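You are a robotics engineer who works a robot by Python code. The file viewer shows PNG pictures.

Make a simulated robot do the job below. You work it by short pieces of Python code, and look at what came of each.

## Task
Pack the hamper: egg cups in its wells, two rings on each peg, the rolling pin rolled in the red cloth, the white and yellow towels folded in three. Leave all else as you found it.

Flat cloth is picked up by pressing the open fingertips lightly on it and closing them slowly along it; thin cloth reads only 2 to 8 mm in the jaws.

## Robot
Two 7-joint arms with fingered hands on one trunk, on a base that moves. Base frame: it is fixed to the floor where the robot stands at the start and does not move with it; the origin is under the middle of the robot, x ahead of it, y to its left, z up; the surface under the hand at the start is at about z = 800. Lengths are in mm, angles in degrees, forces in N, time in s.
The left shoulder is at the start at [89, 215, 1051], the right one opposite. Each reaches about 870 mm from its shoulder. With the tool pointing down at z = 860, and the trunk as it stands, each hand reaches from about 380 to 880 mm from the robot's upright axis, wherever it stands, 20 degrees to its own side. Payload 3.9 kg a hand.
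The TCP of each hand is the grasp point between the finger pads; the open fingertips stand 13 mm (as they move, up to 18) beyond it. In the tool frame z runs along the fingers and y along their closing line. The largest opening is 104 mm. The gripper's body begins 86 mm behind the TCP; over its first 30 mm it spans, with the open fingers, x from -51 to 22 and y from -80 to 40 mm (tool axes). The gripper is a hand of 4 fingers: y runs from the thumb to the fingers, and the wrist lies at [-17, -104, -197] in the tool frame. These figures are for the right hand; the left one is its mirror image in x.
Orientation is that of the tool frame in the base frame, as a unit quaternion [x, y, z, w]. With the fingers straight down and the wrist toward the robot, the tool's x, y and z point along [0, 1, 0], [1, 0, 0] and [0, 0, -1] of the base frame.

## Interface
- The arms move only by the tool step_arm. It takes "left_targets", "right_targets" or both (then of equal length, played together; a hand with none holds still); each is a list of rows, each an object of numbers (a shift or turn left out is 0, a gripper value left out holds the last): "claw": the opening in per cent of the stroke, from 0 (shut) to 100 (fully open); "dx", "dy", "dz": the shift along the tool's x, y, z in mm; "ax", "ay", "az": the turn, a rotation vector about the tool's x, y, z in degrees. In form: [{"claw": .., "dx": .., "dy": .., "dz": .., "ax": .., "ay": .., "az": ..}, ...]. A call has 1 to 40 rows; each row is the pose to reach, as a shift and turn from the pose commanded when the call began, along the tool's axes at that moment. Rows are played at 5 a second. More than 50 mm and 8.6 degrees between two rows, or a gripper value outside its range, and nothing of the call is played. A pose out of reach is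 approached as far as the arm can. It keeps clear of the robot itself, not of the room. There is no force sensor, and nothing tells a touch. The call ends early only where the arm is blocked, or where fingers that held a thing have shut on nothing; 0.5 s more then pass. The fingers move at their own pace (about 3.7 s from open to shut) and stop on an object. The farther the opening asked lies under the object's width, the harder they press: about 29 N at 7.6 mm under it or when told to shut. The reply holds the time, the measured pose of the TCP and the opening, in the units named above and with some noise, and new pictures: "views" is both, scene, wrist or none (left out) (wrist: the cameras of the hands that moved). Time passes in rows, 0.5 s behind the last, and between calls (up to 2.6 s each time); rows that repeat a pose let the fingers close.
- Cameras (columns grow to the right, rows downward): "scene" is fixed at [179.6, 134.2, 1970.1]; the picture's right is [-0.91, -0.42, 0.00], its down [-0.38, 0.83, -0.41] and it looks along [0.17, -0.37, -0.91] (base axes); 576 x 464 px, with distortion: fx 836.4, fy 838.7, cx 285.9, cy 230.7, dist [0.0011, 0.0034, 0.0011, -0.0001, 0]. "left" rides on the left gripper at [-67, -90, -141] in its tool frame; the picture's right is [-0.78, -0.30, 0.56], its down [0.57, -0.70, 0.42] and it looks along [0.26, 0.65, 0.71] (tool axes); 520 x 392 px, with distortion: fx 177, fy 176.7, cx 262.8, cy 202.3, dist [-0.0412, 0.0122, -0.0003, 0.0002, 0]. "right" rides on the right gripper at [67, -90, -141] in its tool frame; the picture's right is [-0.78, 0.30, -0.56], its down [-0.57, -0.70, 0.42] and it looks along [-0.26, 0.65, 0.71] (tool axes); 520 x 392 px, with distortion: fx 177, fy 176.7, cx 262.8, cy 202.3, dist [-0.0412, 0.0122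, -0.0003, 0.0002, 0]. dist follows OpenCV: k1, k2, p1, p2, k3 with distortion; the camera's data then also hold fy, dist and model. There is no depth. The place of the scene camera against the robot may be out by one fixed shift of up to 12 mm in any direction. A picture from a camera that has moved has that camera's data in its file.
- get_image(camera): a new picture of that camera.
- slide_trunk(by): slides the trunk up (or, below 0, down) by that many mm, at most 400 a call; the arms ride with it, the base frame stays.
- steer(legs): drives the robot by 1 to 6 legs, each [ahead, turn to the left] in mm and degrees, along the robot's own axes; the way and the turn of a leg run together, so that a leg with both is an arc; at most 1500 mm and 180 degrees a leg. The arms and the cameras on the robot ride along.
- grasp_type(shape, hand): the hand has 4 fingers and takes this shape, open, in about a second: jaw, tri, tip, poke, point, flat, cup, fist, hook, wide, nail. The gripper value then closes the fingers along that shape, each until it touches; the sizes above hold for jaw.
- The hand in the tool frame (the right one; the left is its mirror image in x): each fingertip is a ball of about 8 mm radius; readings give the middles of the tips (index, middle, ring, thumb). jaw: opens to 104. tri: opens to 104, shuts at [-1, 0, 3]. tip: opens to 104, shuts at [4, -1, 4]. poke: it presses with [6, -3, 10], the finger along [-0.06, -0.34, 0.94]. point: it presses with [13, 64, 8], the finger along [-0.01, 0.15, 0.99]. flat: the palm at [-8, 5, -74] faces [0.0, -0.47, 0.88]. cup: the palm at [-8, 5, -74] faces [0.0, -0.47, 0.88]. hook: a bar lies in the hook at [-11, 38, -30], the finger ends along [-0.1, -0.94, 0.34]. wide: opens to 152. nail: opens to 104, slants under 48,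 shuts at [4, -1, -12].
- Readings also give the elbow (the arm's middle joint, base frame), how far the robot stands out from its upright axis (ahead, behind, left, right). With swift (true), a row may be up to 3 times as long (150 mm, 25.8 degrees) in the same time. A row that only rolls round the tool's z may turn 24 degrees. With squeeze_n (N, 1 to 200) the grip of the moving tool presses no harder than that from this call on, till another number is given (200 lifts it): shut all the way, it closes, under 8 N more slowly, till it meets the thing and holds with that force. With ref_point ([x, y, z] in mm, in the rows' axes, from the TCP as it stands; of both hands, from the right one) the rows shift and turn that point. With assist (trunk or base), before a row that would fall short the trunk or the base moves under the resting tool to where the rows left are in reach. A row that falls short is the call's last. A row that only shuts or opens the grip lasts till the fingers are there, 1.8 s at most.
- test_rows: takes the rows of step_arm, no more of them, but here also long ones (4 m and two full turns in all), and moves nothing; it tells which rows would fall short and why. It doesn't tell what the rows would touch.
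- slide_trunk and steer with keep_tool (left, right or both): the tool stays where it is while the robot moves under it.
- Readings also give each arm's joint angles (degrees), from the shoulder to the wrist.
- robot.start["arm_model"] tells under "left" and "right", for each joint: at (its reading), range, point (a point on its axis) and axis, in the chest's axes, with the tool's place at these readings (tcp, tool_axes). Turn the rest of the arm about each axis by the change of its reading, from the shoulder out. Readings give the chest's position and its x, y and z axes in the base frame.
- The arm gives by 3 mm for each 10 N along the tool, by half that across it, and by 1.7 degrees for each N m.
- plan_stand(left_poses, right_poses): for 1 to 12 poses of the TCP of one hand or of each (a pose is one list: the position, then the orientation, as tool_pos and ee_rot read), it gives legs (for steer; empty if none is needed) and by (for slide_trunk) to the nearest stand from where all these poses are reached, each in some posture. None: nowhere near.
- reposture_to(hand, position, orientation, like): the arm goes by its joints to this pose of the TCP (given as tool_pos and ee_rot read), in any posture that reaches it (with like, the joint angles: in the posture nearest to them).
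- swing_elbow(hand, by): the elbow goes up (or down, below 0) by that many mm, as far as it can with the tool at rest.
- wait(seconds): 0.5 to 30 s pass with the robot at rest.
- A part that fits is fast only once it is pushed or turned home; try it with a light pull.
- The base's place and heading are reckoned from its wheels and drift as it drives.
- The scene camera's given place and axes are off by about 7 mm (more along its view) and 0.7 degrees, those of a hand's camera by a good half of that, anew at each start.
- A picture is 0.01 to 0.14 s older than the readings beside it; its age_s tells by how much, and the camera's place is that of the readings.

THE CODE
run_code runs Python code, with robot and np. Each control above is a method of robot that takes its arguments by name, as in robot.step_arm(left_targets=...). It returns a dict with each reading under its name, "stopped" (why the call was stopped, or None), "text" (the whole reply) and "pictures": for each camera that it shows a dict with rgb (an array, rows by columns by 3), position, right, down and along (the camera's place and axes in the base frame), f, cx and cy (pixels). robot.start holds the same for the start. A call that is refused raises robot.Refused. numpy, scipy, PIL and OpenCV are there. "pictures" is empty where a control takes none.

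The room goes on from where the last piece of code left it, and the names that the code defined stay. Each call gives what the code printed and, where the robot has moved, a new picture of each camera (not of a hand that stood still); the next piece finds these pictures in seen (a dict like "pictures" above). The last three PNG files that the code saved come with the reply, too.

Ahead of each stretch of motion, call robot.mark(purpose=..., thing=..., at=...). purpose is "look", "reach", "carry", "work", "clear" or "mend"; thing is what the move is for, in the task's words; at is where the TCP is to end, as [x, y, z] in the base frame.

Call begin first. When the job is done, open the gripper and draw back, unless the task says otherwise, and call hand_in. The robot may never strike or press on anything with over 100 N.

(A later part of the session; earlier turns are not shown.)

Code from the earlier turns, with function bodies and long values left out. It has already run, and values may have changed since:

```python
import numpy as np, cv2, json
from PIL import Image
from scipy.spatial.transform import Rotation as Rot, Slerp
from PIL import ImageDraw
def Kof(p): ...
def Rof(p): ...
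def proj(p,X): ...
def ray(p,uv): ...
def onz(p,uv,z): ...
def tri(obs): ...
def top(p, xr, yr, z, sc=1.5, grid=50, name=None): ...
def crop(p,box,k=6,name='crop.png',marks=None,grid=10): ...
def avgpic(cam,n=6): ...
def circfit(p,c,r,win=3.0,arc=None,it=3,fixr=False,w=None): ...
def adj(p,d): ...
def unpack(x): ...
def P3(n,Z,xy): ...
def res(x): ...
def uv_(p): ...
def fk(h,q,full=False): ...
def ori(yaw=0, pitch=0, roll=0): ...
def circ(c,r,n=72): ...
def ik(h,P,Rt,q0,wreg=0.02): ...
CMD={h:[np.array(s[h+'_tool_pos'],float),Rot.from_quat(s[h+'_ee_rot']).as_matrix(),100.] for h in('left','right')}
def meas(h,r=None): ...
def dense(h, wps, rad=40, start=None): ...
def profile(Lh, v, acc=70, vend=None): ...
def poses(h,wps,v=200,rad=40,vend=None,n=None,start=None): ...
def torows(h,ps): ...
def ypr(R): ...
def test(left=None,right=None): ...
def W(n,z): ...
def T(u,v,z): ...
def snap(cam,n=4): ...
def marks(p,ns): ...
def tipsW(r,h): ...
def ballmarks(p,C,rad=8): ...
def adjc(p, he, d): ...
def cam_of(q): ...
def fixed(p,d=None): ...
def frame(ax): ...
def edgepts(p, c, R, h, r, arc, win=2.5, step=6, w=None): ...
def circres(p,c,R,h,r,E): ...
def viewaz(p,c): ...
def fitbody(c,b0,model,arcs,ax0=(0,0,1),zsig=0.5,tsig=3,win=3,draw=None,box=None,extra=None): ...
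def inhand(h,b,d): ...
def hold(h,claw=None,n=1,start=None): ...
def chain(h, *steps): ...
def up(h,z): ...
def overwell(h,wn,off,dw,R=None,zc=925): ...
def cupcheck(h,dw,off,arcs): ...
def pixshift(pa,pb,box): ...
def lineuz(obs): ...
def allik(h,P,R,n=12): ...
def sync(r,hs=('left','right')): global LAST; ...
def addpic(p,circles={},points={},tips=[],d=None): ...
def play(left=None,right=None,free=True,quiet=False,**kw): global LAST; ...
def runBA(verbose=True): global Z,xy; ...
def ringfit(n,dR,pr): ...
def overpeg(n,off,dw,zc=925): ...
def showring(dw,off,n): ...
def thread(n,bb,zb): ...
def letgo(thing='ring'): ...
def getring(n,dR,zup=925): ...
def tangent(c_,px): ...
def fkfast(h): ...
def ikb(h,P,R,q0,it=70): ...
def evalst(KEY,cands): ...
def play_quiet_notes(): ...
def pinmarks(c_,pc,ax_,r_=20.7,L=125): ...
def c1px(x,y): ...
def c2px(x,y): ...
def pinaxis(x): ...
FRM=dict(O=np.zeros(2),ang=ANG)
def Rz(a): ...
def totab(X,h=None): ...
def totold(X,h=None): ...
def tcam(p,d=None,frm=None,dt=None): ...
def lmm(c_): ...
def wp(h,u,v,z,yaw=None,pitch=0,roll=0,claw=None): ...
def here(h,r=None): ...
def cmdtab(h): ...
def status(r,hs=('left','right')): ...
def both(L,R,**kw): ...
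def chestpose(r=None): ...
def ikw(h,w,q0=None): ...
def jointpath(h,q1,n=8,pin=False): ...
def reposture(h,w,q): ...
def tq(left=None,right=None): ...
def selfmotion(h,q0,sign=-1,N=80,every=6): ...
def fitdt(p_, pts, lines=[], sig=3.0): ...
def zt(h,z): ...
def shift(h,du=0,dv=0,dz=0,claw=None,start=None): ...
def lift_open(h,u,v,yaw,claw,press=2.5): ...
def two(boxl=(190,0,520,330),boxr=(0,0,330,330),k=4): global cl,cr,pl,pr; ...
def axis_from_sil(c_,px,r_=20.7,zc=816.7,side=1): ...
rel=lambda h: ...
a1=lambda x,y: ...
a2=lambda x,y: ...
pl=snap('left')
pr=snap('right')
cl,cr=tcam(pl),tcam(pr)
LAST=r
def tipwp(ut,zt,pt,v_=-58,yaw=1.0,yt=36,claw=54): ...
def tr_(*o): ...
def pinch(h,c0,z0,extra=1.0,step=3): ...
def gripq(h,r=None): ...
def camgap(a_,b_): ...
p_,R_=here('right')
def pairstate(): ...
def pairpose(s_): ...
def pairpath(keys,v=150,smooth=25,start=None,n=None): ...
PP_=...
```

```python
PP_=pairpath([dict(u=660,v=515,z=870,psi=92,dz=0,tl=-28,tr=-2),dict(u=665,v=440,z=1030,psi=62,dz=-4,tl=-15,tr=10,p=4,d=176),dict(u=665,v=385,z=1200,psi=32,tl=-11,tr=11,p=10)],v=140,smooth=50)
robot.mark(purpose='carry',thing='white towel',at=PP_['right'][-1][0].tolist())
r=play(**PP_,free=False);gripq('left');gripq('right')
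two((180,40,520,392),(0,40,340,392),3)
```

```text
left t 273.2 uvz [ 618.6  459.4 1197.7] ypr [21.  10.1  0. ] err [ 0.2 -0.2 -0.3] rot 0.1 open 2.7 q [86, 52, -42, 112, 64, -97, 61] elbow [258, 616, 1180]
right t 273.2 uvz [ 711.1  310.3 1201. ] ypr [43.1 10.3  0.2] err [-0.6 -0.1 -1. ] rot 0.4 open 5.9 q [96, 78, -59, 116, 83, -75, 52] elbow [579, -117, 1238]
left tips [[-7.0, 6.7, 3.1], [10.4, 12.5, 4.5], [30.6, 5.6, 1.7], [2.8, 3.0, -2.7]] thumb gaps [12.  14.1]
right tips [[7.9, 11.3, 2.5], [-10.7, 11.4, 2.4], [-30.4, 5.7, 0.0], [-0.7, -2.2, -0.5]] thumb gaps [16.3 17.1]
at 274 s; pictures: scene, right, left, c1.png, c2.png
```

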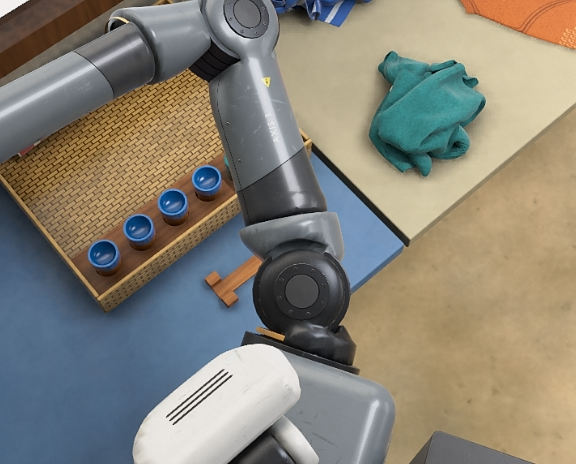

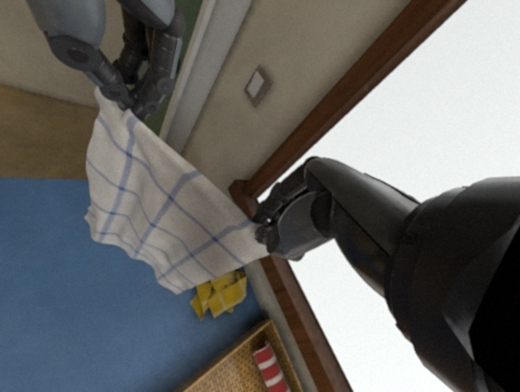

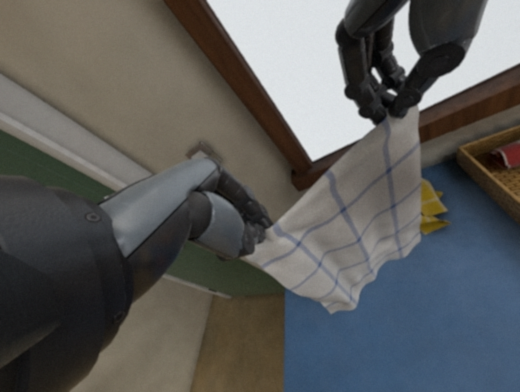

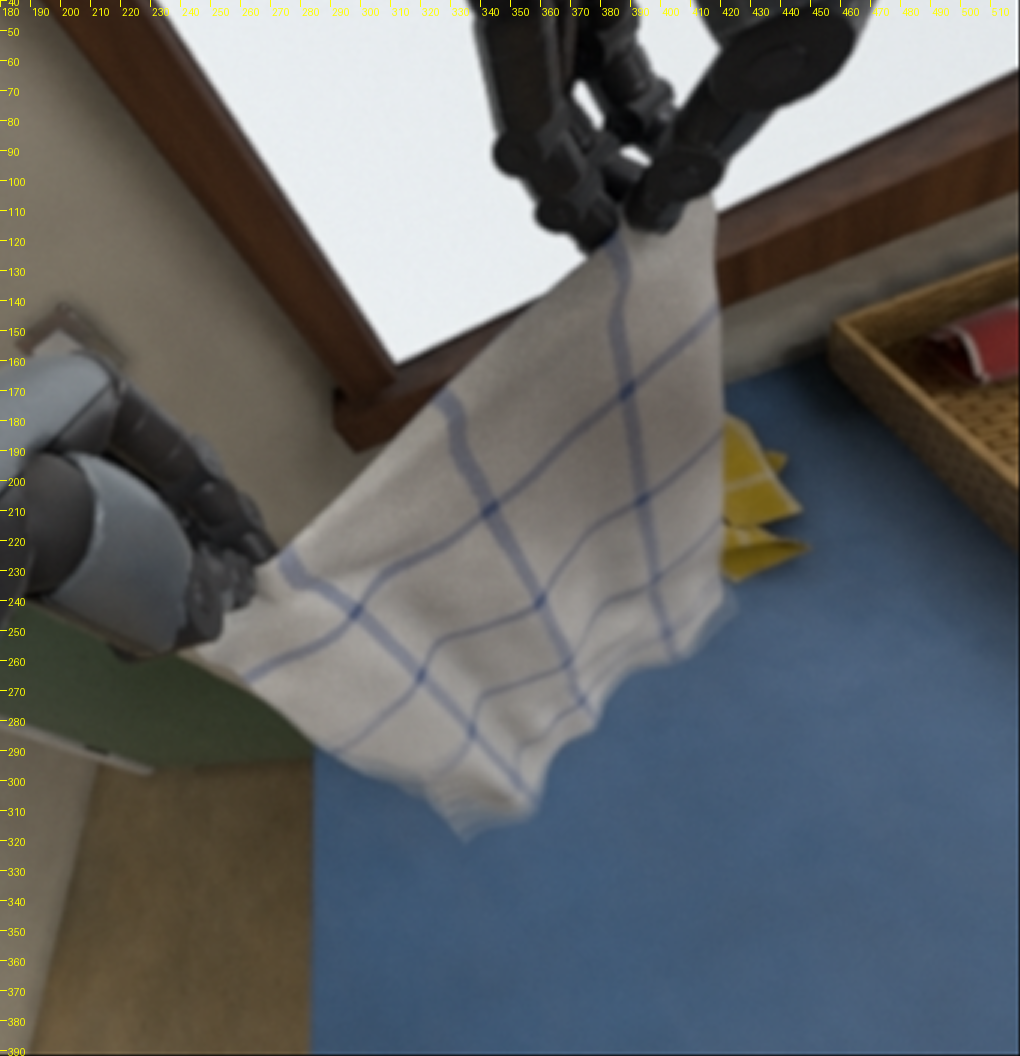

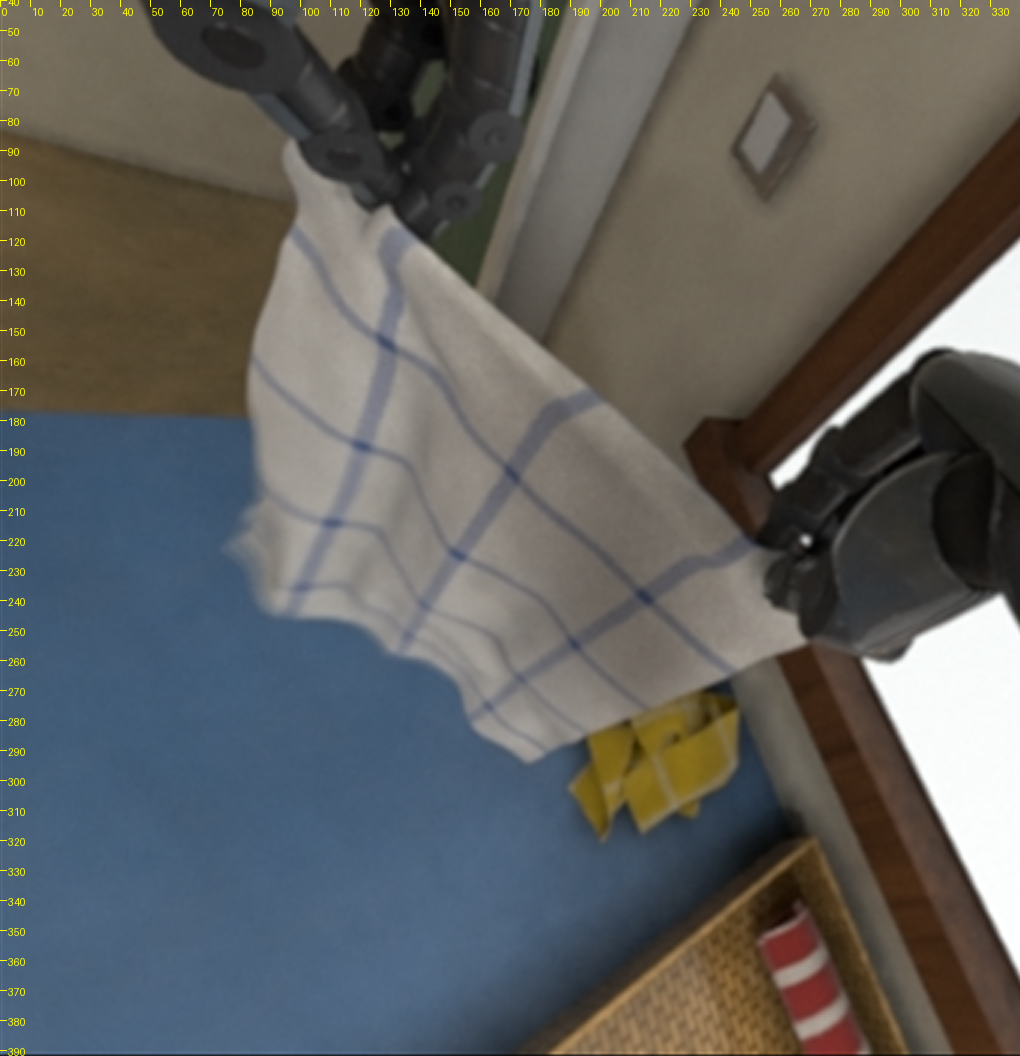

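```python
two((250,130,450,330),(60,130,260,330),5)
VW10=(pl,pr)
```

```text
at 276 s; pictures: c1.png, c2.png
```

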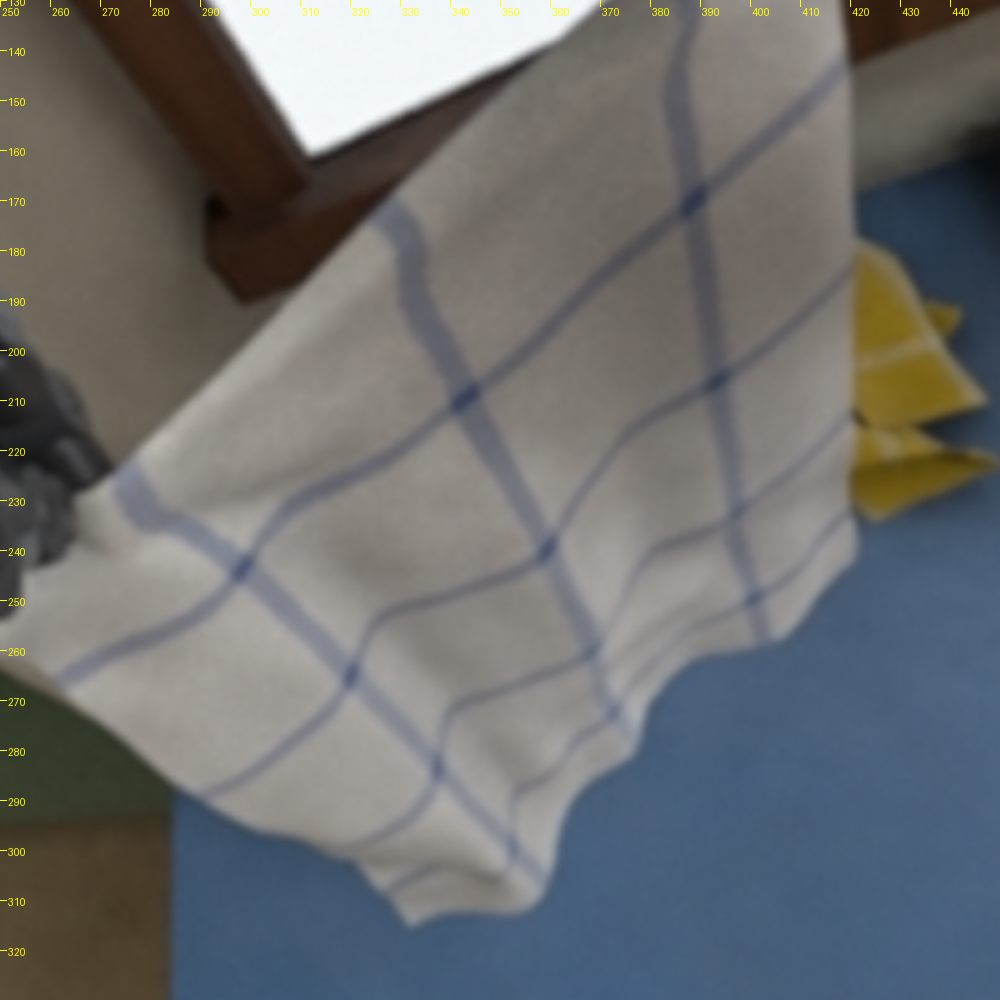

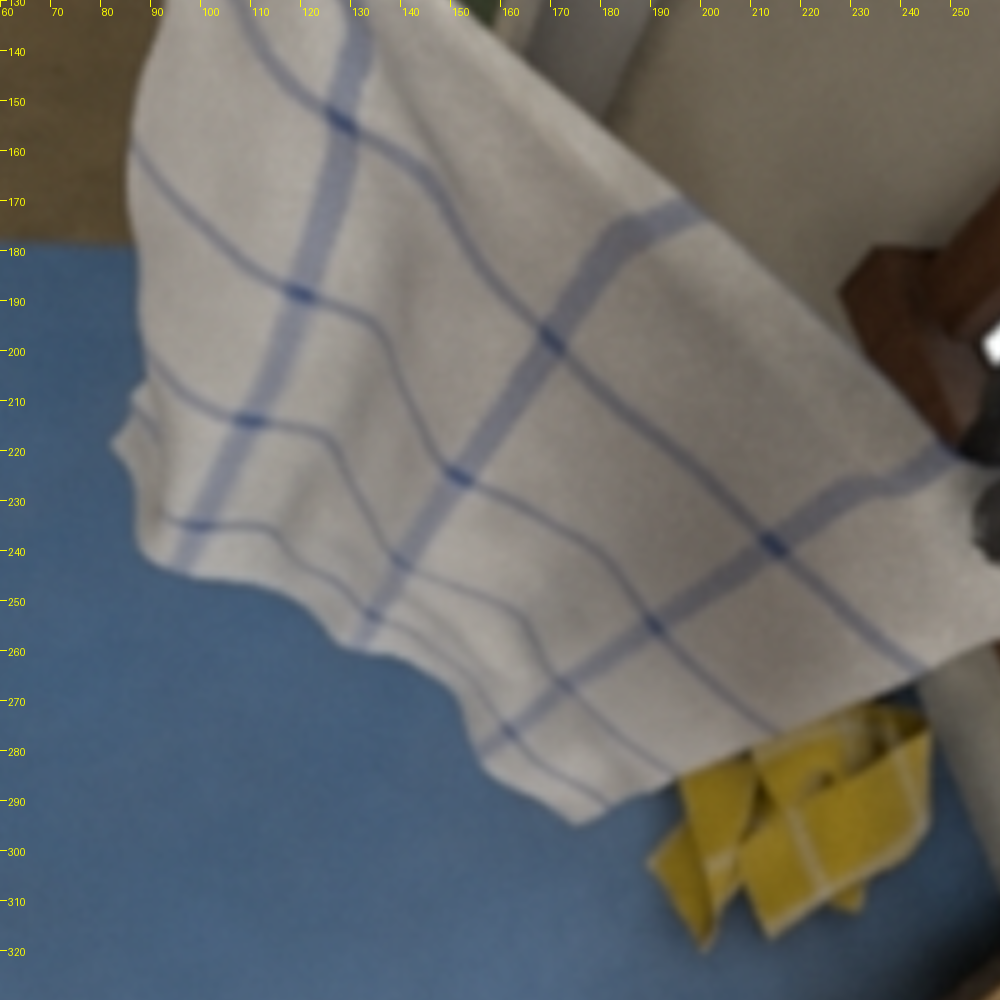

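```python
def pairloc(X):
    s_=pairstate();return (Rz(s_['psi']).T@(np.array(X)-[s_['u'],s_['v'],s_['z']])).round(1)
G={'L2':((298.5,243.5),(128,154)),'L3':((320,265),(120,188.5)),'L4':((337.5,284),(110,214)),'L5':((352,300),(99.5,235)),'Lb':((358,308),(96,244)),
'M2':((343,209.5),(170,197.5)),'M3':((359.5,239.5),(152,225)),'M4':((368.5,260.5),(140,242.5)),'M5':((373,273),(134.5,253)),'Mb':((376,280),(131,260)),
'R2':((389,170),(215,239)),'R3':((393.5,206),(191,255)),'R4':((397.5,232),(172.5,267)),'R5':((401,249.5),(162,276.5)),'Rb':((403,258),(156,281)),
'A':((332,315.5),(82,218.5)),'D':((421.5,241),(175.5,295)),'eL2':((262,266),(98,117)),'eL3':((291,289),(86,159)),'eR2':((419,143),(246,264)),'eR3':((421,183),(216,277))}
for k_,(a_,b_) in G.items():
    X_,e_=tri([(cl,a_),(cr,b_)]);print(k_,pairloc(X_),round(e_[0],1))
```

```text
L2 [ -6.1  69.3 -41.9] 0.8
L3 [  -4.3   73.5 -110.4] 1.0
L4 [  -9.5   78.5 -178.8] 1.5
L5 [ -18.7   83.6 -247.2] 1.2
Lb [ -20.6   89.  -294.1] 2.1
M2 [ -5.8   8.7 -50. ] 0.7
M3 [  -9.2   12.5 -117.9] 0.8
M4 [  -9.2   18.6 -187.3] 1.1
M5 [  -4.3   23.8 -253.9] 1.7
Mb [  -1.2   26.7 -304.2] 1.5
R2 [ -0.8 -59.7 -59.9] 0.7
R3 [  -1.   -52.6 -127. ] 0.6
R4 [  -4.3  -44.5 -190.6] 0.5
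R5 [  -2.7  -41.7 -260. ] 1.0
Rb [  -4.7  -38.7 -294.2] 1.2
A [ -10.2  134.6 -271.3] 2.2
D [  -1.1  -87.2 -299. ] 1.3
eL2 [  0.7 118.2 -38. ] 0.6
eL3 [  -7.5  123.4 -103.9] 0.6
eR2 [   8.8 -113.   -72.2] 1.6
eR3 [   1.6 -102.3 -134.4] 0.6
at 276 s; pictures: none, as the robot has not moved
```

```python
import time
def drapesim(path,Lfree=289.,Lb=15.,ds=6.,mu=0.7,muc=0.5,speed=120.,th=3.,ground=None,release=None,Ltot=None):
    # path: list of (x,z) of the clamp (mm, z over floor); cloth hangs from it. returns snapshots at each waypoint
    N=int(round(Lfree/ds));h=Lfree/N;g=9810.;B=g*Lb**3;EA=g*Lfree/0.006;dt=min(0.35*h/np.sqrt(EA),0.2*h*h/np.sqrt(B))
    X=np.c_[np.full(N+2,path[0][0]),path[0][1]+h-h*np.arange(N+2)].astype(float);Vv=np.zeros_like(X)
    kc=0.15/dt**2;snaps=[];I=np.arange(N+2);ii=jj=np.zeros(0,int);step=0;anch=X[:,0].copy()
    for a,b in zip(path[:-1],path[1:]):
        a=np.array(a,float);b=np.array(b,float);n=int(max(np.linalg.norm(b-a)/speed,0.25)/dt)
        for k in range(n):
            c=a+(b-a)*(k+1)/n;X[1]=c;X[0]=c+[0,h];Vv[:2]=0
            e=X[1:]-X[:-1];l=np.hypot(e[:,0],e[:,1]);t=e/l[:,None];nn=np.c_[-t[:,1],t[:,0]]
            dv=((Vv[1:]-Vv[:-1])*t).sum(1)
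            Tn=(EA*(l-h)/h+0.15*h/dt*dv)[:,None]*t/h
            A=np.zeros_like(X);A[:-1]+=Tn;A[1:]-=Tn
            ang=np.arctan2(t[:-1,0]*t[1:,1]-t[:-1,1]*t[1:,0],(t[:-1]*t[1:]).sum(1));M=np.r_[0,B*ang/h,0]
            Q=((M[1:]-M[:-1])/l/h)[:,None]*nn;A[1:]+=Q;A[:-1]-=Q
            A[:,1]-=g;A-=12*Vv
            gz=0 if ground is None else ground(X[:,0])
            pen=np.maximum(gz+th/2-X[:,1],0);Nf=np.maximum(kc*pen-(pen>0)*0.3/dt*Vv[:,1],0);A[:,1]+=Nf
            ft=-kc*(X[:,0]-anch)-0.3/dt*Vv[:,0];fc=np.clip(ft,-mu*Nf,mu*Nf);A[:,0]+=fc;anch=np.where(np.abs(ft)>mu*Nf,X[:,0]+fc/kc,anch)
            if step%60==0:
                Dm=np.linalg.norm(X[:,None]-(X[None,1:]+X[None,:-1])/2,axis=2);ii,jj=np.nonzero((Dm<h*0.5+th+3)&(np.abs(I[:,None]-I[None,:-1]-0.5)>2.6))
            if len(ii):
                w=np.clip(((X[ii]-X[jj])*t[jj]).sum(1)/l[jj],0,1);d=X[ii]-X[jj]-w[:,None]*e[jj];dn=np.hypot(d[:,0],d[:,1])+1e-9;m=dn<th
                if m.any():
                    i_,j_,w_,n_=ii[m],jj[m],w[m][:,None],d[m]/dn[m][:,None];vr=Vv[i_]-(1-w_)*Vv[j_]-w_*Vv[j_+1];vn=(vr*n_).sum(1)
                    fn=np.maximum(0.3*kc*(th-dn[m])-0.05/dt*vn,0);vt=vr-vn[:,None]*n_;sp=np.hypot(vt[:,0],vt[:,1])+1e-9
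                    F=fn[:,None]*n_-(np.minimum(muc*fn,0.1/dt*sp)/sp)[:,None]*vt
                    np.add.at(A,i_,F);np.add.at(A,j_,-(1-w_)*F);np.add.at(A,j_+1,-w_*F)
            Vv+=dt*A;X[2:]+=dt*Vv[2:];step+=1
        snaps.append(X[1:].copy())
    return snaps,h
def showsim(snaps,name='c3.png',xr=(-40,170),zr=(-5,310),k=3,rows=None):
    I_=Image.new('RGB',(int((xr[1]-xr[0])*k),int((zr[1]-zr[0])*k)),'white');d=ImageDraw.Draw(I_)
    for x in range(int(np.ceil(xr[0]/20))*20,xr[1],20): d.line([((x-xr[0])*k,0),((x-xr[0])*k,I_.size[1])],fill=(225,225,225));d.text(((x-xr[0])*k,0),str(x),fill='black')
    for z in range(0,zr[1],20): d.line([(0,(zr[1]-z)*k),(I_.size[0],(zr[1]-z)*k)],fill=(225,225,225));d.text((0,(zr[1]-z)*k),str(z),fill='black')
    for i,X in enumerate(snaps): d.line([((x-xr[0])*k,(zr[1]-z)*k) for x,z in X],fill=['red','green','blue','orange','purple','black','brown','teal'][i%8],width=2)
    if name: I_.save(name)
    return I_
t0=time.time()
sn,h_=drapesim([(0,295),(20,270),(110,183),(85,150),(5,70),(30,40),(55,14),(55,14)],speed=200)
print(time.time()-t0);showsim(sn)
```

```text
2.3433189392089844
at 276 s; pictures: c3.png
```

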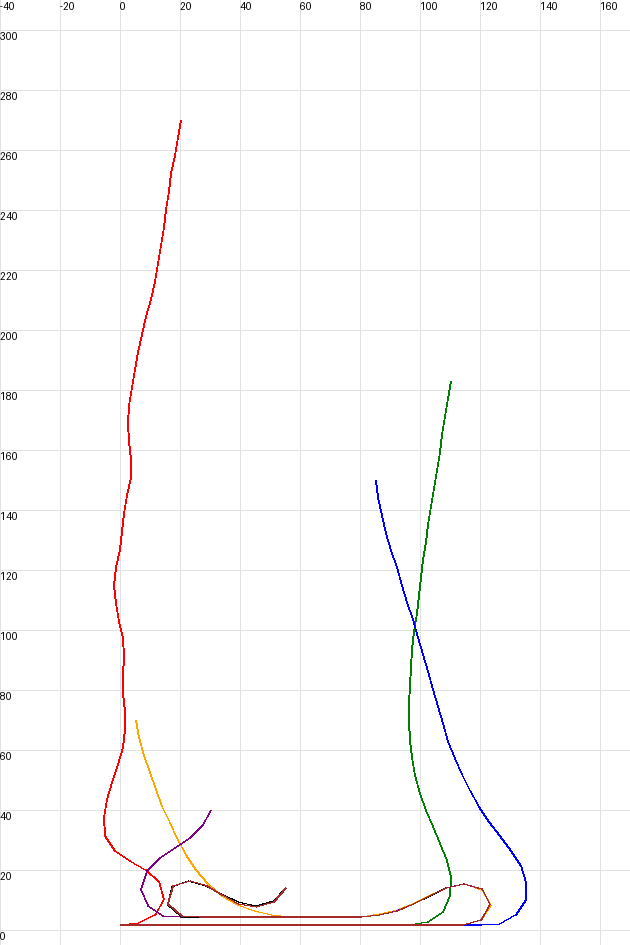

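```python
def folds(X,h,Lfree=289.):
    s_=Lfree-h*np.arange(len(X));m1=(s_>60)&(s_<175);i=np.nonzero(m1)[0][np.argmax(X[m1,0])];m2=(s_>175);j=np.nonzero(m2)[0][np.argmin(X[m2,0])]
    return 'edge %.0f | fold1 s %.0f x %.0f | fold2 s %.0f x %.0f | h1 %.0f'%(X[-1,0],s_[i],X[i,0],s_[j],X[j,0],X[(s_>100)&(s_<160),1].max())
path=[(0,296),(8,287),(30,268),(106,191),(95,178),(60,150),(2,82),(0,68),(25,50),(48,25),(50,14)]
ims=[]
for Lb_ in (11,15,19):
    sn,h_=drapesim(path,Lb=Lb_,speed=100,ds=5.5)
    print(Lb_,[folds(sn[i],h_) for i in (5,-1)],'max x',[round(X[:,0].max()) for X in sn]);ims.append(showsim(sn,None,xr=(-30,140),k=2.4))
I_=Image.new('RGB',(sum(i.size[0] for i in ims),ims[0].size[1]));[I_.paste(im_,(k_*ims[0].size[0],0)) for k_,im_ in enumerate(ims)];I_.save('c3.png')
```

```text
11 ['edge 0 | fold1 s 115 x 113 | fold2 s 289 x 2 | h1 11', 'edge 0 | fold1 s 115 x 113 | fold2 s 234 x 1 | h1 11'] max x [8, 30, 106, 116, 123, 113, 113, 113, 113, 113]
15 ['edge 0 | fold1 s 115 x 113 | fold2 s 289 x 2 | h1 15', 'edge 0 | fold1 s 115 x 113 | fold2 s 234 x 4 | h1 15'] max x [8, 30, 108, 118, 125, 113, 113, 113, 113, 113]
19 ['edge -0 | fold1 s 136 x 97 | fold2 s 289 x 2 | h1 18', 'edge -0 | fold1 s 142 x 101 | fold2 s 240 x 12 | h1 19'] max x [8, 30, 106, 95, 105, 97, 97, 100, 101, 101]
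at 276 s; pictures: c3.png
```

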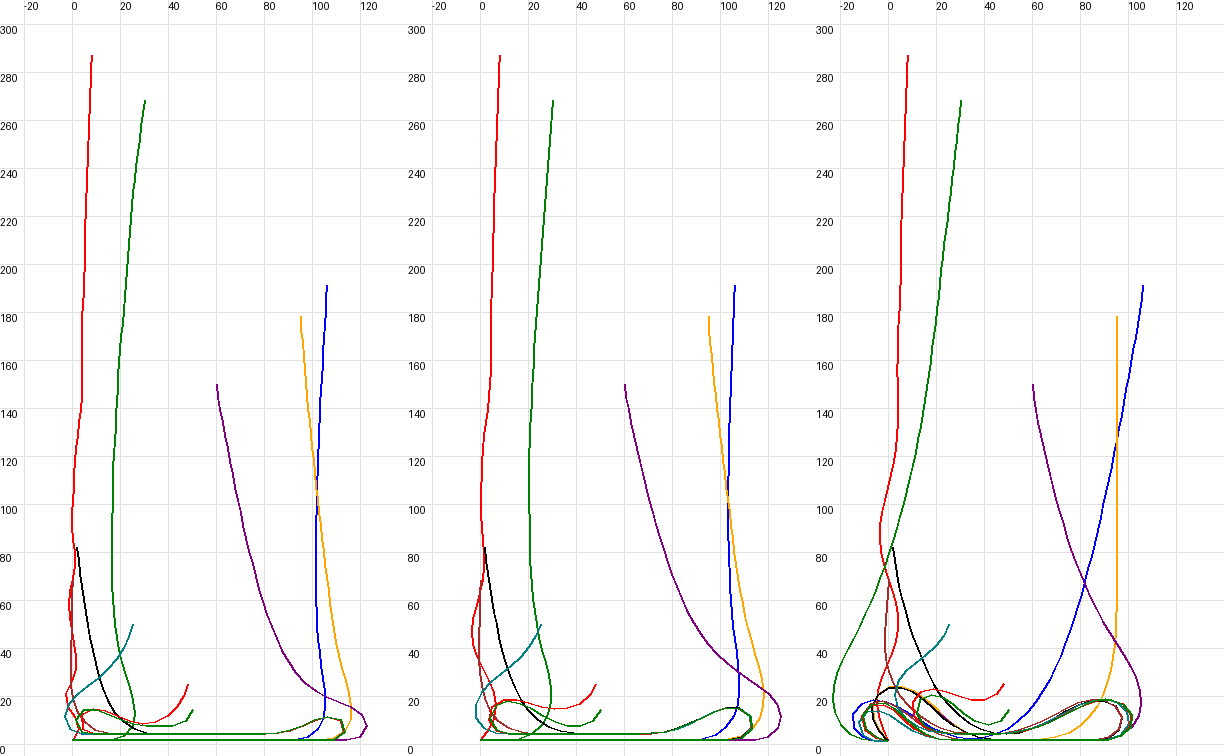

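```python
def drape2(path,L=353.,hem=55.,Lb=15.,ds=5.,mu=0.7,muc=0.6,speed=100.,th=3.,side=1,ground=None,rel=True):
    # path rows (x,z,pitch) of the pinch (tip centres); apex of pleat 8 mm above. node 0 = top edge. hem on +x side if side=1
    N=int(round(L/ds));h=L/N;i0=int(round(hem/h));g=9810.;B=g*Lb**3;EA=g*L/0.008;dt=min(0.35*h/np.sqrt(EA),0.2*h*h/np.sqrt(B))
    I=np.arange(N+1);k_=I-i0;dz0=np.sqrt(h*h-2.2**2)
    loc=np.c_[-side*2.2*np.sign(k_),8-np.where(k_==0,0,dz0+(np.abs(k_)-1)*h)];pin=np.abs(k_)<=2
    X=loc+np.array(path[0][:2],float);Vv=np.zeros_like(X);kc=0.15/dt**2;snaps=[];ii=jj=np.zeros(0,int);step=0;anch=X[:,0].copy()
    segs=[(np.array(a,float),np.array(b,float),True) for a,b in zip(path[:-1],path[1:])]+([(np.array(path[-1],float),)*2+(False,)] if rel else [])
    for a,b,held in segs:
        n=int((max(np.linalg.norm((b-a)[:2])/speed,0.2) if held else 0.8)/dt);fr=~pin if held else I>=0
        for k in range(n):
            if held:
                c=a+(b-a)*(k+1)/n;pa=np.radians(c[2]);X[pin]=c[:2]+loc[pin]@np.array([[np.cos(pa),np.sin(pa)],[-np.sin(pa),np.cos(pa)]]);Vv[pin]=0
            e=X[1:]-X[:-1];l=np.hypot(e[:,0],e[:,1]);t=e/l[:,None];nn=np.c_[-t[:,1],t[:,0]]
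            dv=((Vv[1:]-Vv[:-1])*t).sum(1);Tn=(EA*(l-h)/h+0.15*h/dt*dv)[:,None]*t/h
            A=np.zeros_like(X);A[:-1]+=Tn;A[1:]-=Tn
            ang=np.arctan2(t[:-1,0]*t[1:,1]-t[:-1,1]*t[1:,0],(t[:-1]*t[1:]).sum(1));M=np.r_[0,B*ang/h,0]
            Q=((M[1:]-M[:-1])/l/h)[:,None]*nn;A[1:]+=Q;A[:-1]-=Q
            A[:,1]-=g;A-=(12 if held else 60)*Vv
            gz=0 if ground is None else ground(X[:,0])
            pen=np.maximum(gz+th/2-X[:,1],0);Nf=np.maximum(kc*pen-(pen>0)*0.3/dt*Vv[:,1],0);A[:,1]+=Nf
            ft=-kc*(X[:,0]-anch)-0.3/dt*Vv[:,0];fc=np.clip(ft,-mu*Nf,mu*Nf);A[:,0]+=fc;anch=np.where(np.abs(ft)>mu*Nf,X[:,0]+fc/kc,anch)
            if step%40==0:
                Dm=np.linalg.norm(X[:,None]-(X[None,1:]+X[None,:-1])/2,axis=2);ii,jj=np.nonzero((Dm<h*0.5+th+3)&(np.abs(I[:,None]-I[None,:-1]-0.5)>2.6))
            if len(ii):
                w=np.clip(((X[ii]-X[jj])*t[jj]).sum(1)/l[jj],0,1);d=X[ii]-X[jj]-w[:,None]*e[jj];dn=np.hypot(d[:,0],d[:,1])+1e-9;m=dn<th
                if m.any():
                    i_,j_,w_,n_=ii[m],jj[m],w[m][:,None],d[m]/dn[m][:,None];vr=Vv[i_]-(1-w_)*Vv[j_]-w_*Vv[j_+1];vn=(vr*n_).sum(1)
                    fn=np.maximum(0.3*kc*(th-dn[m])-0.05/dt*vn,0);vt=vr-vn[:,None]*n_;sp=np.hypot(vt[:,0],vt[:,1])+1e-9
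                    F=fn[:,None]*n_-(np.minimum(muc*fn,0.1/dt*sp)/sp)[:,None]*vt
                    np.add.at(A,i_,F);np.add.at(A,j_,-(1-w_)*F);np.add.at(A,j_+1,-w_*F)
            Vv[fr]+=dt*A[fr];X[fr]+=dt*Vv[fr];step+=1
        snaps.append(X.copy())
    return snaps,h
def folds2(X,h,L=353.):
    s_=L-h*np.arange(len(X));m1=(s_>0.17*L)&(s_<L/2);i=np.nonzero(m1)[0][np.argmax(X[m1,0])];m2=(s_>L/2)&(s_<0.85*L);j=np.nonzero(m2)[0][np.argmin(X[m2,0])]
    return 'edge %.0f | f1 s %.0f x %.0f | f2 s %.0f x %.0f | top edge %.0f | H %.0f'%(X[-1,0],s_[i],X[i,0],s_[j],X[j,0],X[0,0],X[:,1].max())
def sheet(ims):
    I_=Image.new('RGB',(sum(i.size[0] for i in ims),ims[0].size[1]));[I_.paste(im_,(k_*ims[0].size[0],0)) for k_,im_ in enumerate(ims)];I_.save('c3.png')
ims=[]
for hem_,dzh in ((72,-10),(52,10)):
    base=[(-60,296,0),(-45,284,0),(10,258,0),(72,250,0),(106,191,0),(95,180,0),(60,152,0),(22,108,0),(30,92,0)]
    path=[(x,z+dzh,p) for x,z,p in base]+([(60,78,0),(92,72,0),(70,42,0),(50,18,0)] if hem_>60 else [(60,80,0),(103,58,0),(88,38,0),(70,18,0)])
    sn,h_=drape2(path,hem=hem_)
    print(hem_,[folds2(sn[i],h_) for i in (3,-2,-1)]);ims.append(showsim(sn[6:],None,xr=(-30,140),zr=(-5,125),k=4))
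sheet(ims)
```

```text
72 ['edge -24 | f1 s 174 x 93 | f2 s 179 x 93 | top edge 105 | H 189', 'edge -24 | f1 s 124 x 99 | f2 s 224 x 8 | top edge 64 | H 26', 'edge -24 | f1 s 124 x 99 | f2 s 234 x 1 | top edge 63 | H 23']
52 ['edge -27 | f1 s 174 x 90 | f2 s 179 x 91 | top edge 106 | H 209', 'edge -27 | f1 s 129 x 100 | f2 s 209 x 25 | top edge 111 | H 26', 'edge -27 | f1 s 129 x 99 | f2 s 214 x 20 | top edge 106 | H 18']
at 276 s; pictures: c3.png
```

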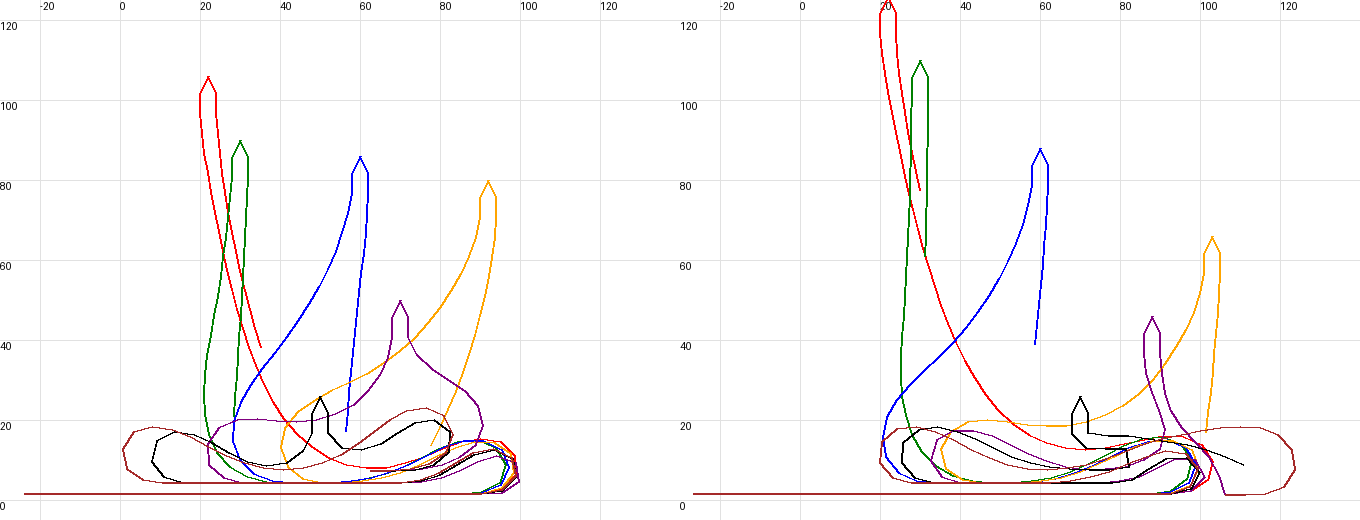

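```python
for k_,(a_,b_) in {'Rtop':((388,119),(250,220.5)),'Ltop':((275,223),(134,118)),'Mtop':((328,171),(198,171))}.items():
    X_,e_=tri([(cl,a_),(cr,b_)]);print(k_,pairloc(X_),round(e_[0],1))
ims=[]
for hem_,dzh in ((70,-10),(48,12)):
    base=[(-30,296,10),(-15,284,10),(40,258,10),(96,250,10),(108,191,10),(97,180,10),(60,152,10),(25,114,10)]
    path=[(x,z+dzh,p) for x,z,p in base]+([(35,96,12),(65,92,18),(104,86,20),(98,66,20),(75,42,15),(50,20,10)] if hem_>60 else [(18,104,12),(50,84,18),(104,68,20),(100,50,20),(84,34,15),(66,20,10)])
    sn,h_=drape2(path,hem=hem_)
    print(hem_,[folds2(sn[i],h_) for i in (3,-2,-1)]);ims.append(showsim(sn[6:],None,xr=(-30,140),zr=(-5,125),k=4))
sheet(ims)
```

```text
Rtop [ -2.  -70.3   1.6] 1.8
Ltop [-7.5 68.4  5.5] 0.2
Mtop [ 0.9 -0.9  1.6] 1.1
70 ['edge -0 | f1 s 124 x 105 | f2 s 179 x 104 | top edge 110 | H 189', 'edge -0 | f1 s 114 x 109 | f2 s 214 x 15 | top edge 107 | H 28', 'edge -0 | f1 s 114 x 110 | f2 s 234 x -3 | top edge 111 | H 18']
48 ['edge -2 | f1 s 129 x 103 | f2 s 179 x 103 | top edge 111 | H 211', 'edge -2 | f1 s 114 x 110 | f2 s 199 x 34 | top edge 107 | H 28', 'edge -2 | f1 s 114 x 110 | f2 s 199 x 34 | top edge 103 | H 26']
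at 276 s; pictures: c3.png
```

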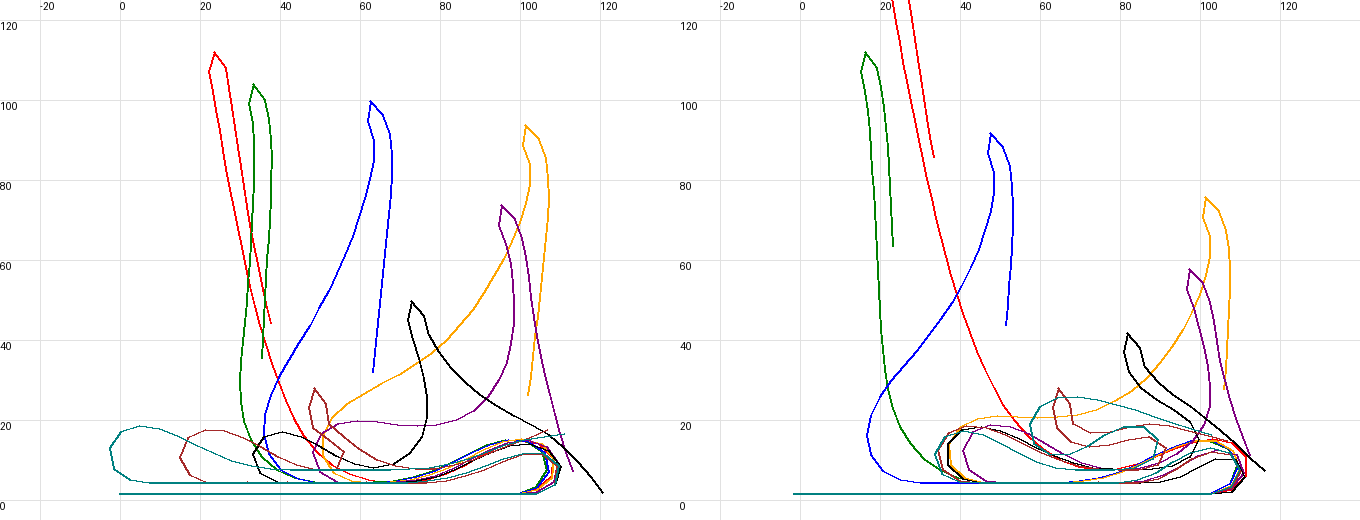

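```python
def mkpath(hem_):
    dzh=60-hem_
    base=[(-25,296,5),(-12,284,5),(40,260,5),(92,251,5),(108,191,5),(97,180,5),(60,152,5),(22,112,5)]
    return [(x,z+dzh,p) for x,z,p in base]+([(28,96,5),(60,86,8),(100,80,10),(88,68,8),(58,46,3),(48,22,0)] if hem_>55 else [(18,102,5),(50,80,8),(100,65,10),(88,56,8),(66,41,3),(59,22,0)])
ims=[]
for Lb_,mu_ in ((12,0.9),(18,0.9)):
  for hem_ in (63,48):
    sn,h_=drape2(mkpath(hem_),hem=hem_,Lb=Lb_,muc=mu_,mu=0.7)
    print(Lb_,hem_,[folds2(sn[i],h_) for i in (-2,-1)]);ims.append(showsim(sn[8:],None,xr=(-20,130),zr=(-5,105),k=2.6))
sheet(ims)
```

```text
12 63 ['edge 0 | f1 s 109 x 108 | f2 s 184 x 41 | top edge 102 | H 30', 'edge 0 | f1 s 109 x 108 | f2 s 184 x 40 | top edge 106 | H 26']
12 48 ['edge -2 | f1 s 114 x 108 | f2 s 189 x 36 | top edge 97 | H 30', 'edge -2 | f1 s 114 x 108 | f2 s 194 x 36 | top edge 101 | H 24']
18 63 ['edge -1 | f1 s 119 x 112 | f2 s 234 x 7 | top edge 97 | H 30', 'edge -1 | f1 s 119 x 113 | f2 s 244 x -4 | top edge 97 | H 21']
18 48 ['edge -5 | f1 s 119 x 112 | f2 s 234 x 8 | top edge 95 | H 30', 'edge -5 | f1 s 119 x 112 | f2 s 244 x -3 | top edge 97 | H 21']
at 276 s; pictures: c3.png
```

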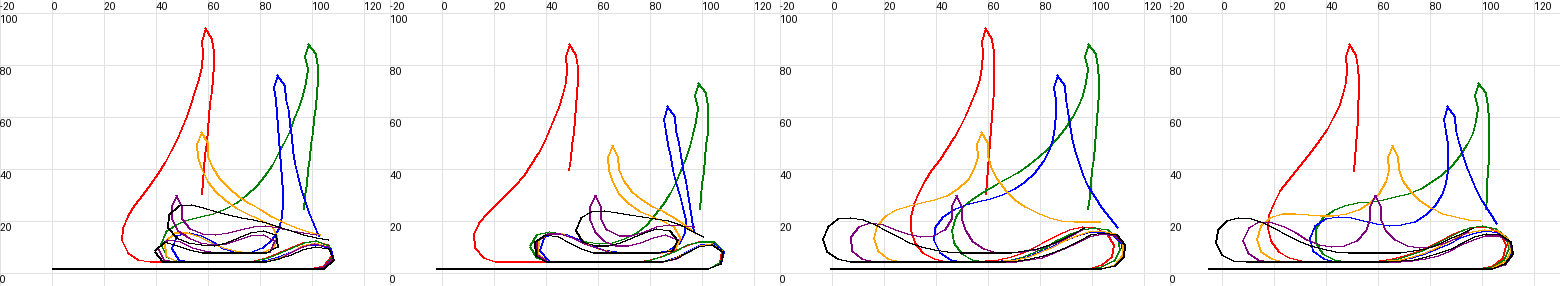

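```python
def mkT(hem_):
    dzh=60-hem_
    base=[(-25,296,0),(-12,284,0),(40,260,0),(92,251,0),(108,191,0),(97,181,0),(60,153,0),(-2,84,0),(-4,66,0)]
    return [(x,z+dzh,p) for x,z,p in base]+([(18,48,0),(38,22,0)] if hem_>55 else [(22,55,0),(52,22,0)])
ims=[]
for Lb_ in (12,15,18):
  for hem_ in (63,48):
    sn,h_=drape2(mkT(hem_),hem=hem_,Lb=Lb_,muc=0.8,mu=0.7,side=-1)
    print(Lb_,hem_,[folds2(sn[i],h_) for i in (-2,-1)]);ims.append(showsim(sn[6:],None,xr=(-30,130),zr=(-5,105),k=2.6))
I_=Image.new('RGB',(3*ims[0].size[0],2*ims[0].size[1]));[I_.paste(im_,((k_//2)*ims[0].size[0],(k_%2)*ims[0].size[1])) for k_,im_ in enumerate(ims)];I_.save('c3.png')
```

```text
12 63 ['edge 5 | f1 s 109 x 112 | f2 s 229 x -1 | top edge -11 | H 30', 'edge 5 | f1 s 109 x 112 | f2 s 229 x -1 | top edge -13 | H 20']
12 48 ['edge 3 | f1 s 114 x 112 | f2 s 229 x 1 | top edge 15 | H 30', 'edge 3 | f1 s 114 x 112 | f2 s 229 x 1 | top edge 18 | H 18']
15 63 ['edge 3 | f1 s 109 x 110 | f2 s 229 x -1 | top edge -14 | H 30', 'edge 3 | f1 s 109 x 111 | f2 s 229 x 0 | top edge -13 | H 23']
15 48 ['edge 1 | f1 s 114 x 111 | f2 s 229 x 2 | top edge 16 | H 30', 'edge 1 | f1 s 114 x 111 | f2 s 229 x 2 | top edge 21 | H 22']
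18 63 ['edge 4 | f1 s 109 x 110 | f2 s 229 x 1 | top edge -14 | H 30', 'edge 4 | f1 s 109 x 111 | f2 s 229 x 2 | top edge -12 | H 26']
18 48 ['edge -1 | f1 s 114 x 109 | f2 s 229 x 4 | top edge 17 | H 30', 'edge -1 | f1 s 114 x 109 | f2 s 234 x 3 | top edge 28 | H 26']
at 276 s; pictures: c3.png
```

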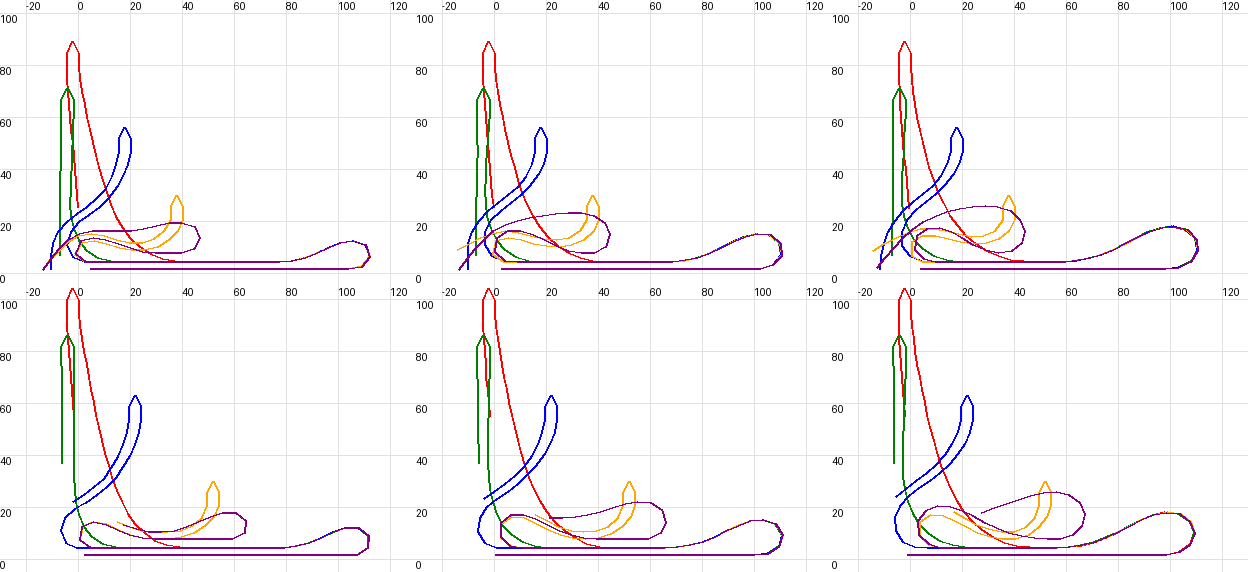

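```python
ks=[(840,1110,5),(720,1060,0),(705,1000,0),(818,885,8),(770,828,0),(730,828,-8)]
KH={'left':[(u_,30,z_-11,-11,p_) for u_,z_,p_ in ks],'right':[(u_,-146,z_+11,11,p_) for u_,z_,p_ in ks]}
cands=[(142,134,hd,dz) for hd in (-30,-25,-20,-15,-10,-5,0) for dz in (50,90,130)]
o2=evalst(KH,cands)
print(LAST['chest position'],LAST['robot x, y, heading'])
```

```text
(142, 134, -20, 50) 375 [33 29 30 39 37 36] [30 41 46 40 43 47]
(142, 134, -20, 90) 375 [35 31 28 40 38 36] [35 45 49 39 41 45]
(142, 134, -10, 90) 375 [37 33 34 36 35 38] [44 45 40 54 56 53]
(142, 134, -10, 50) 375 [36 32 33 39 38 38] [40 41 43 56 57 51]
(142, 134, -15, 130) 375 [38 33 32 39 38 39] [45 47 46 44 45 49]
(142, 134, -15, 90) 375 [36 32 32 42 40 38] [44 45 47 46 48 52]
(142, 134, -15, 50) 375 [34 30 32 40 38 37] [40 41 46 48 51 50]
(142, 134, -20, 130) 375 [36 31 29 42 41 38] [36 47 51 37 38 42]
[187.2, 63.4, 1113.0] [185.2, 62.0, 5.4]
at 276 s; pictures: none, as the robot has not moved
```

```python
robot.mark(purpose='carry',thing='white towel',at=totold([690,-96,1201],'right').tolist())
r=robot.steer(legs=[[0,-40]]);sync(r);print(r['robot x, y, heading']);gripq('left');gripq('right')
print({k:round(float(v_),1) for k,v_ in pairstate().items()})
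two((0,0,520,392),(0,0,520,392),2)
ps=snap('scene');cs_=tcam(ps)
```

```text
left t 278.5 uvz [ 718.1   79.  1197.6] ypr [-19.  10.  -0.] err [0. 0. 0.] rot 0.0 open 1.6 q [86, 52, -42, 112, 64, -97, 61] elbow [540, 431, 1180]
right t 278.5 uvz [ 691.4  -97.1 1201. ] ypr [ 3.2 10.2  0.1] err [0. 0. 0.] rot 0.0 open 5.9 q [96, 78, -59, 116, 83, -75, 52] elbow [317, -337, 1238]
[186.5, 68.3, -34.6]
left tips [[-7.2, 5.8, 3.1], [12.3, 13.3, 5.6], [30.6, 5.6, 1.7], [5.0, 4.4, -1.3]] thumb gaps [13.  13.4]
right tips [[7.9, 11.3, 2.5], [-10.7, 11.4, 2.4], [-30.4, 5.7, 0.0], [-0.4, -0.5, -1.0]] thumb gaps [14.8 16.1]
{'u': 704.8, 'v': -9.0, 'z': 1199.3, 'psi': -8.6, 'd': 178.2, 'dz': -3.4, 'tl': -10.3, 'tr': 11.9, 'pl': 10.0, 'pr': 10.2, 'cl': 0.0, 'cr': 0.0}
at 280 s; pictures: scene, right, left, c1.png, c2.png
```

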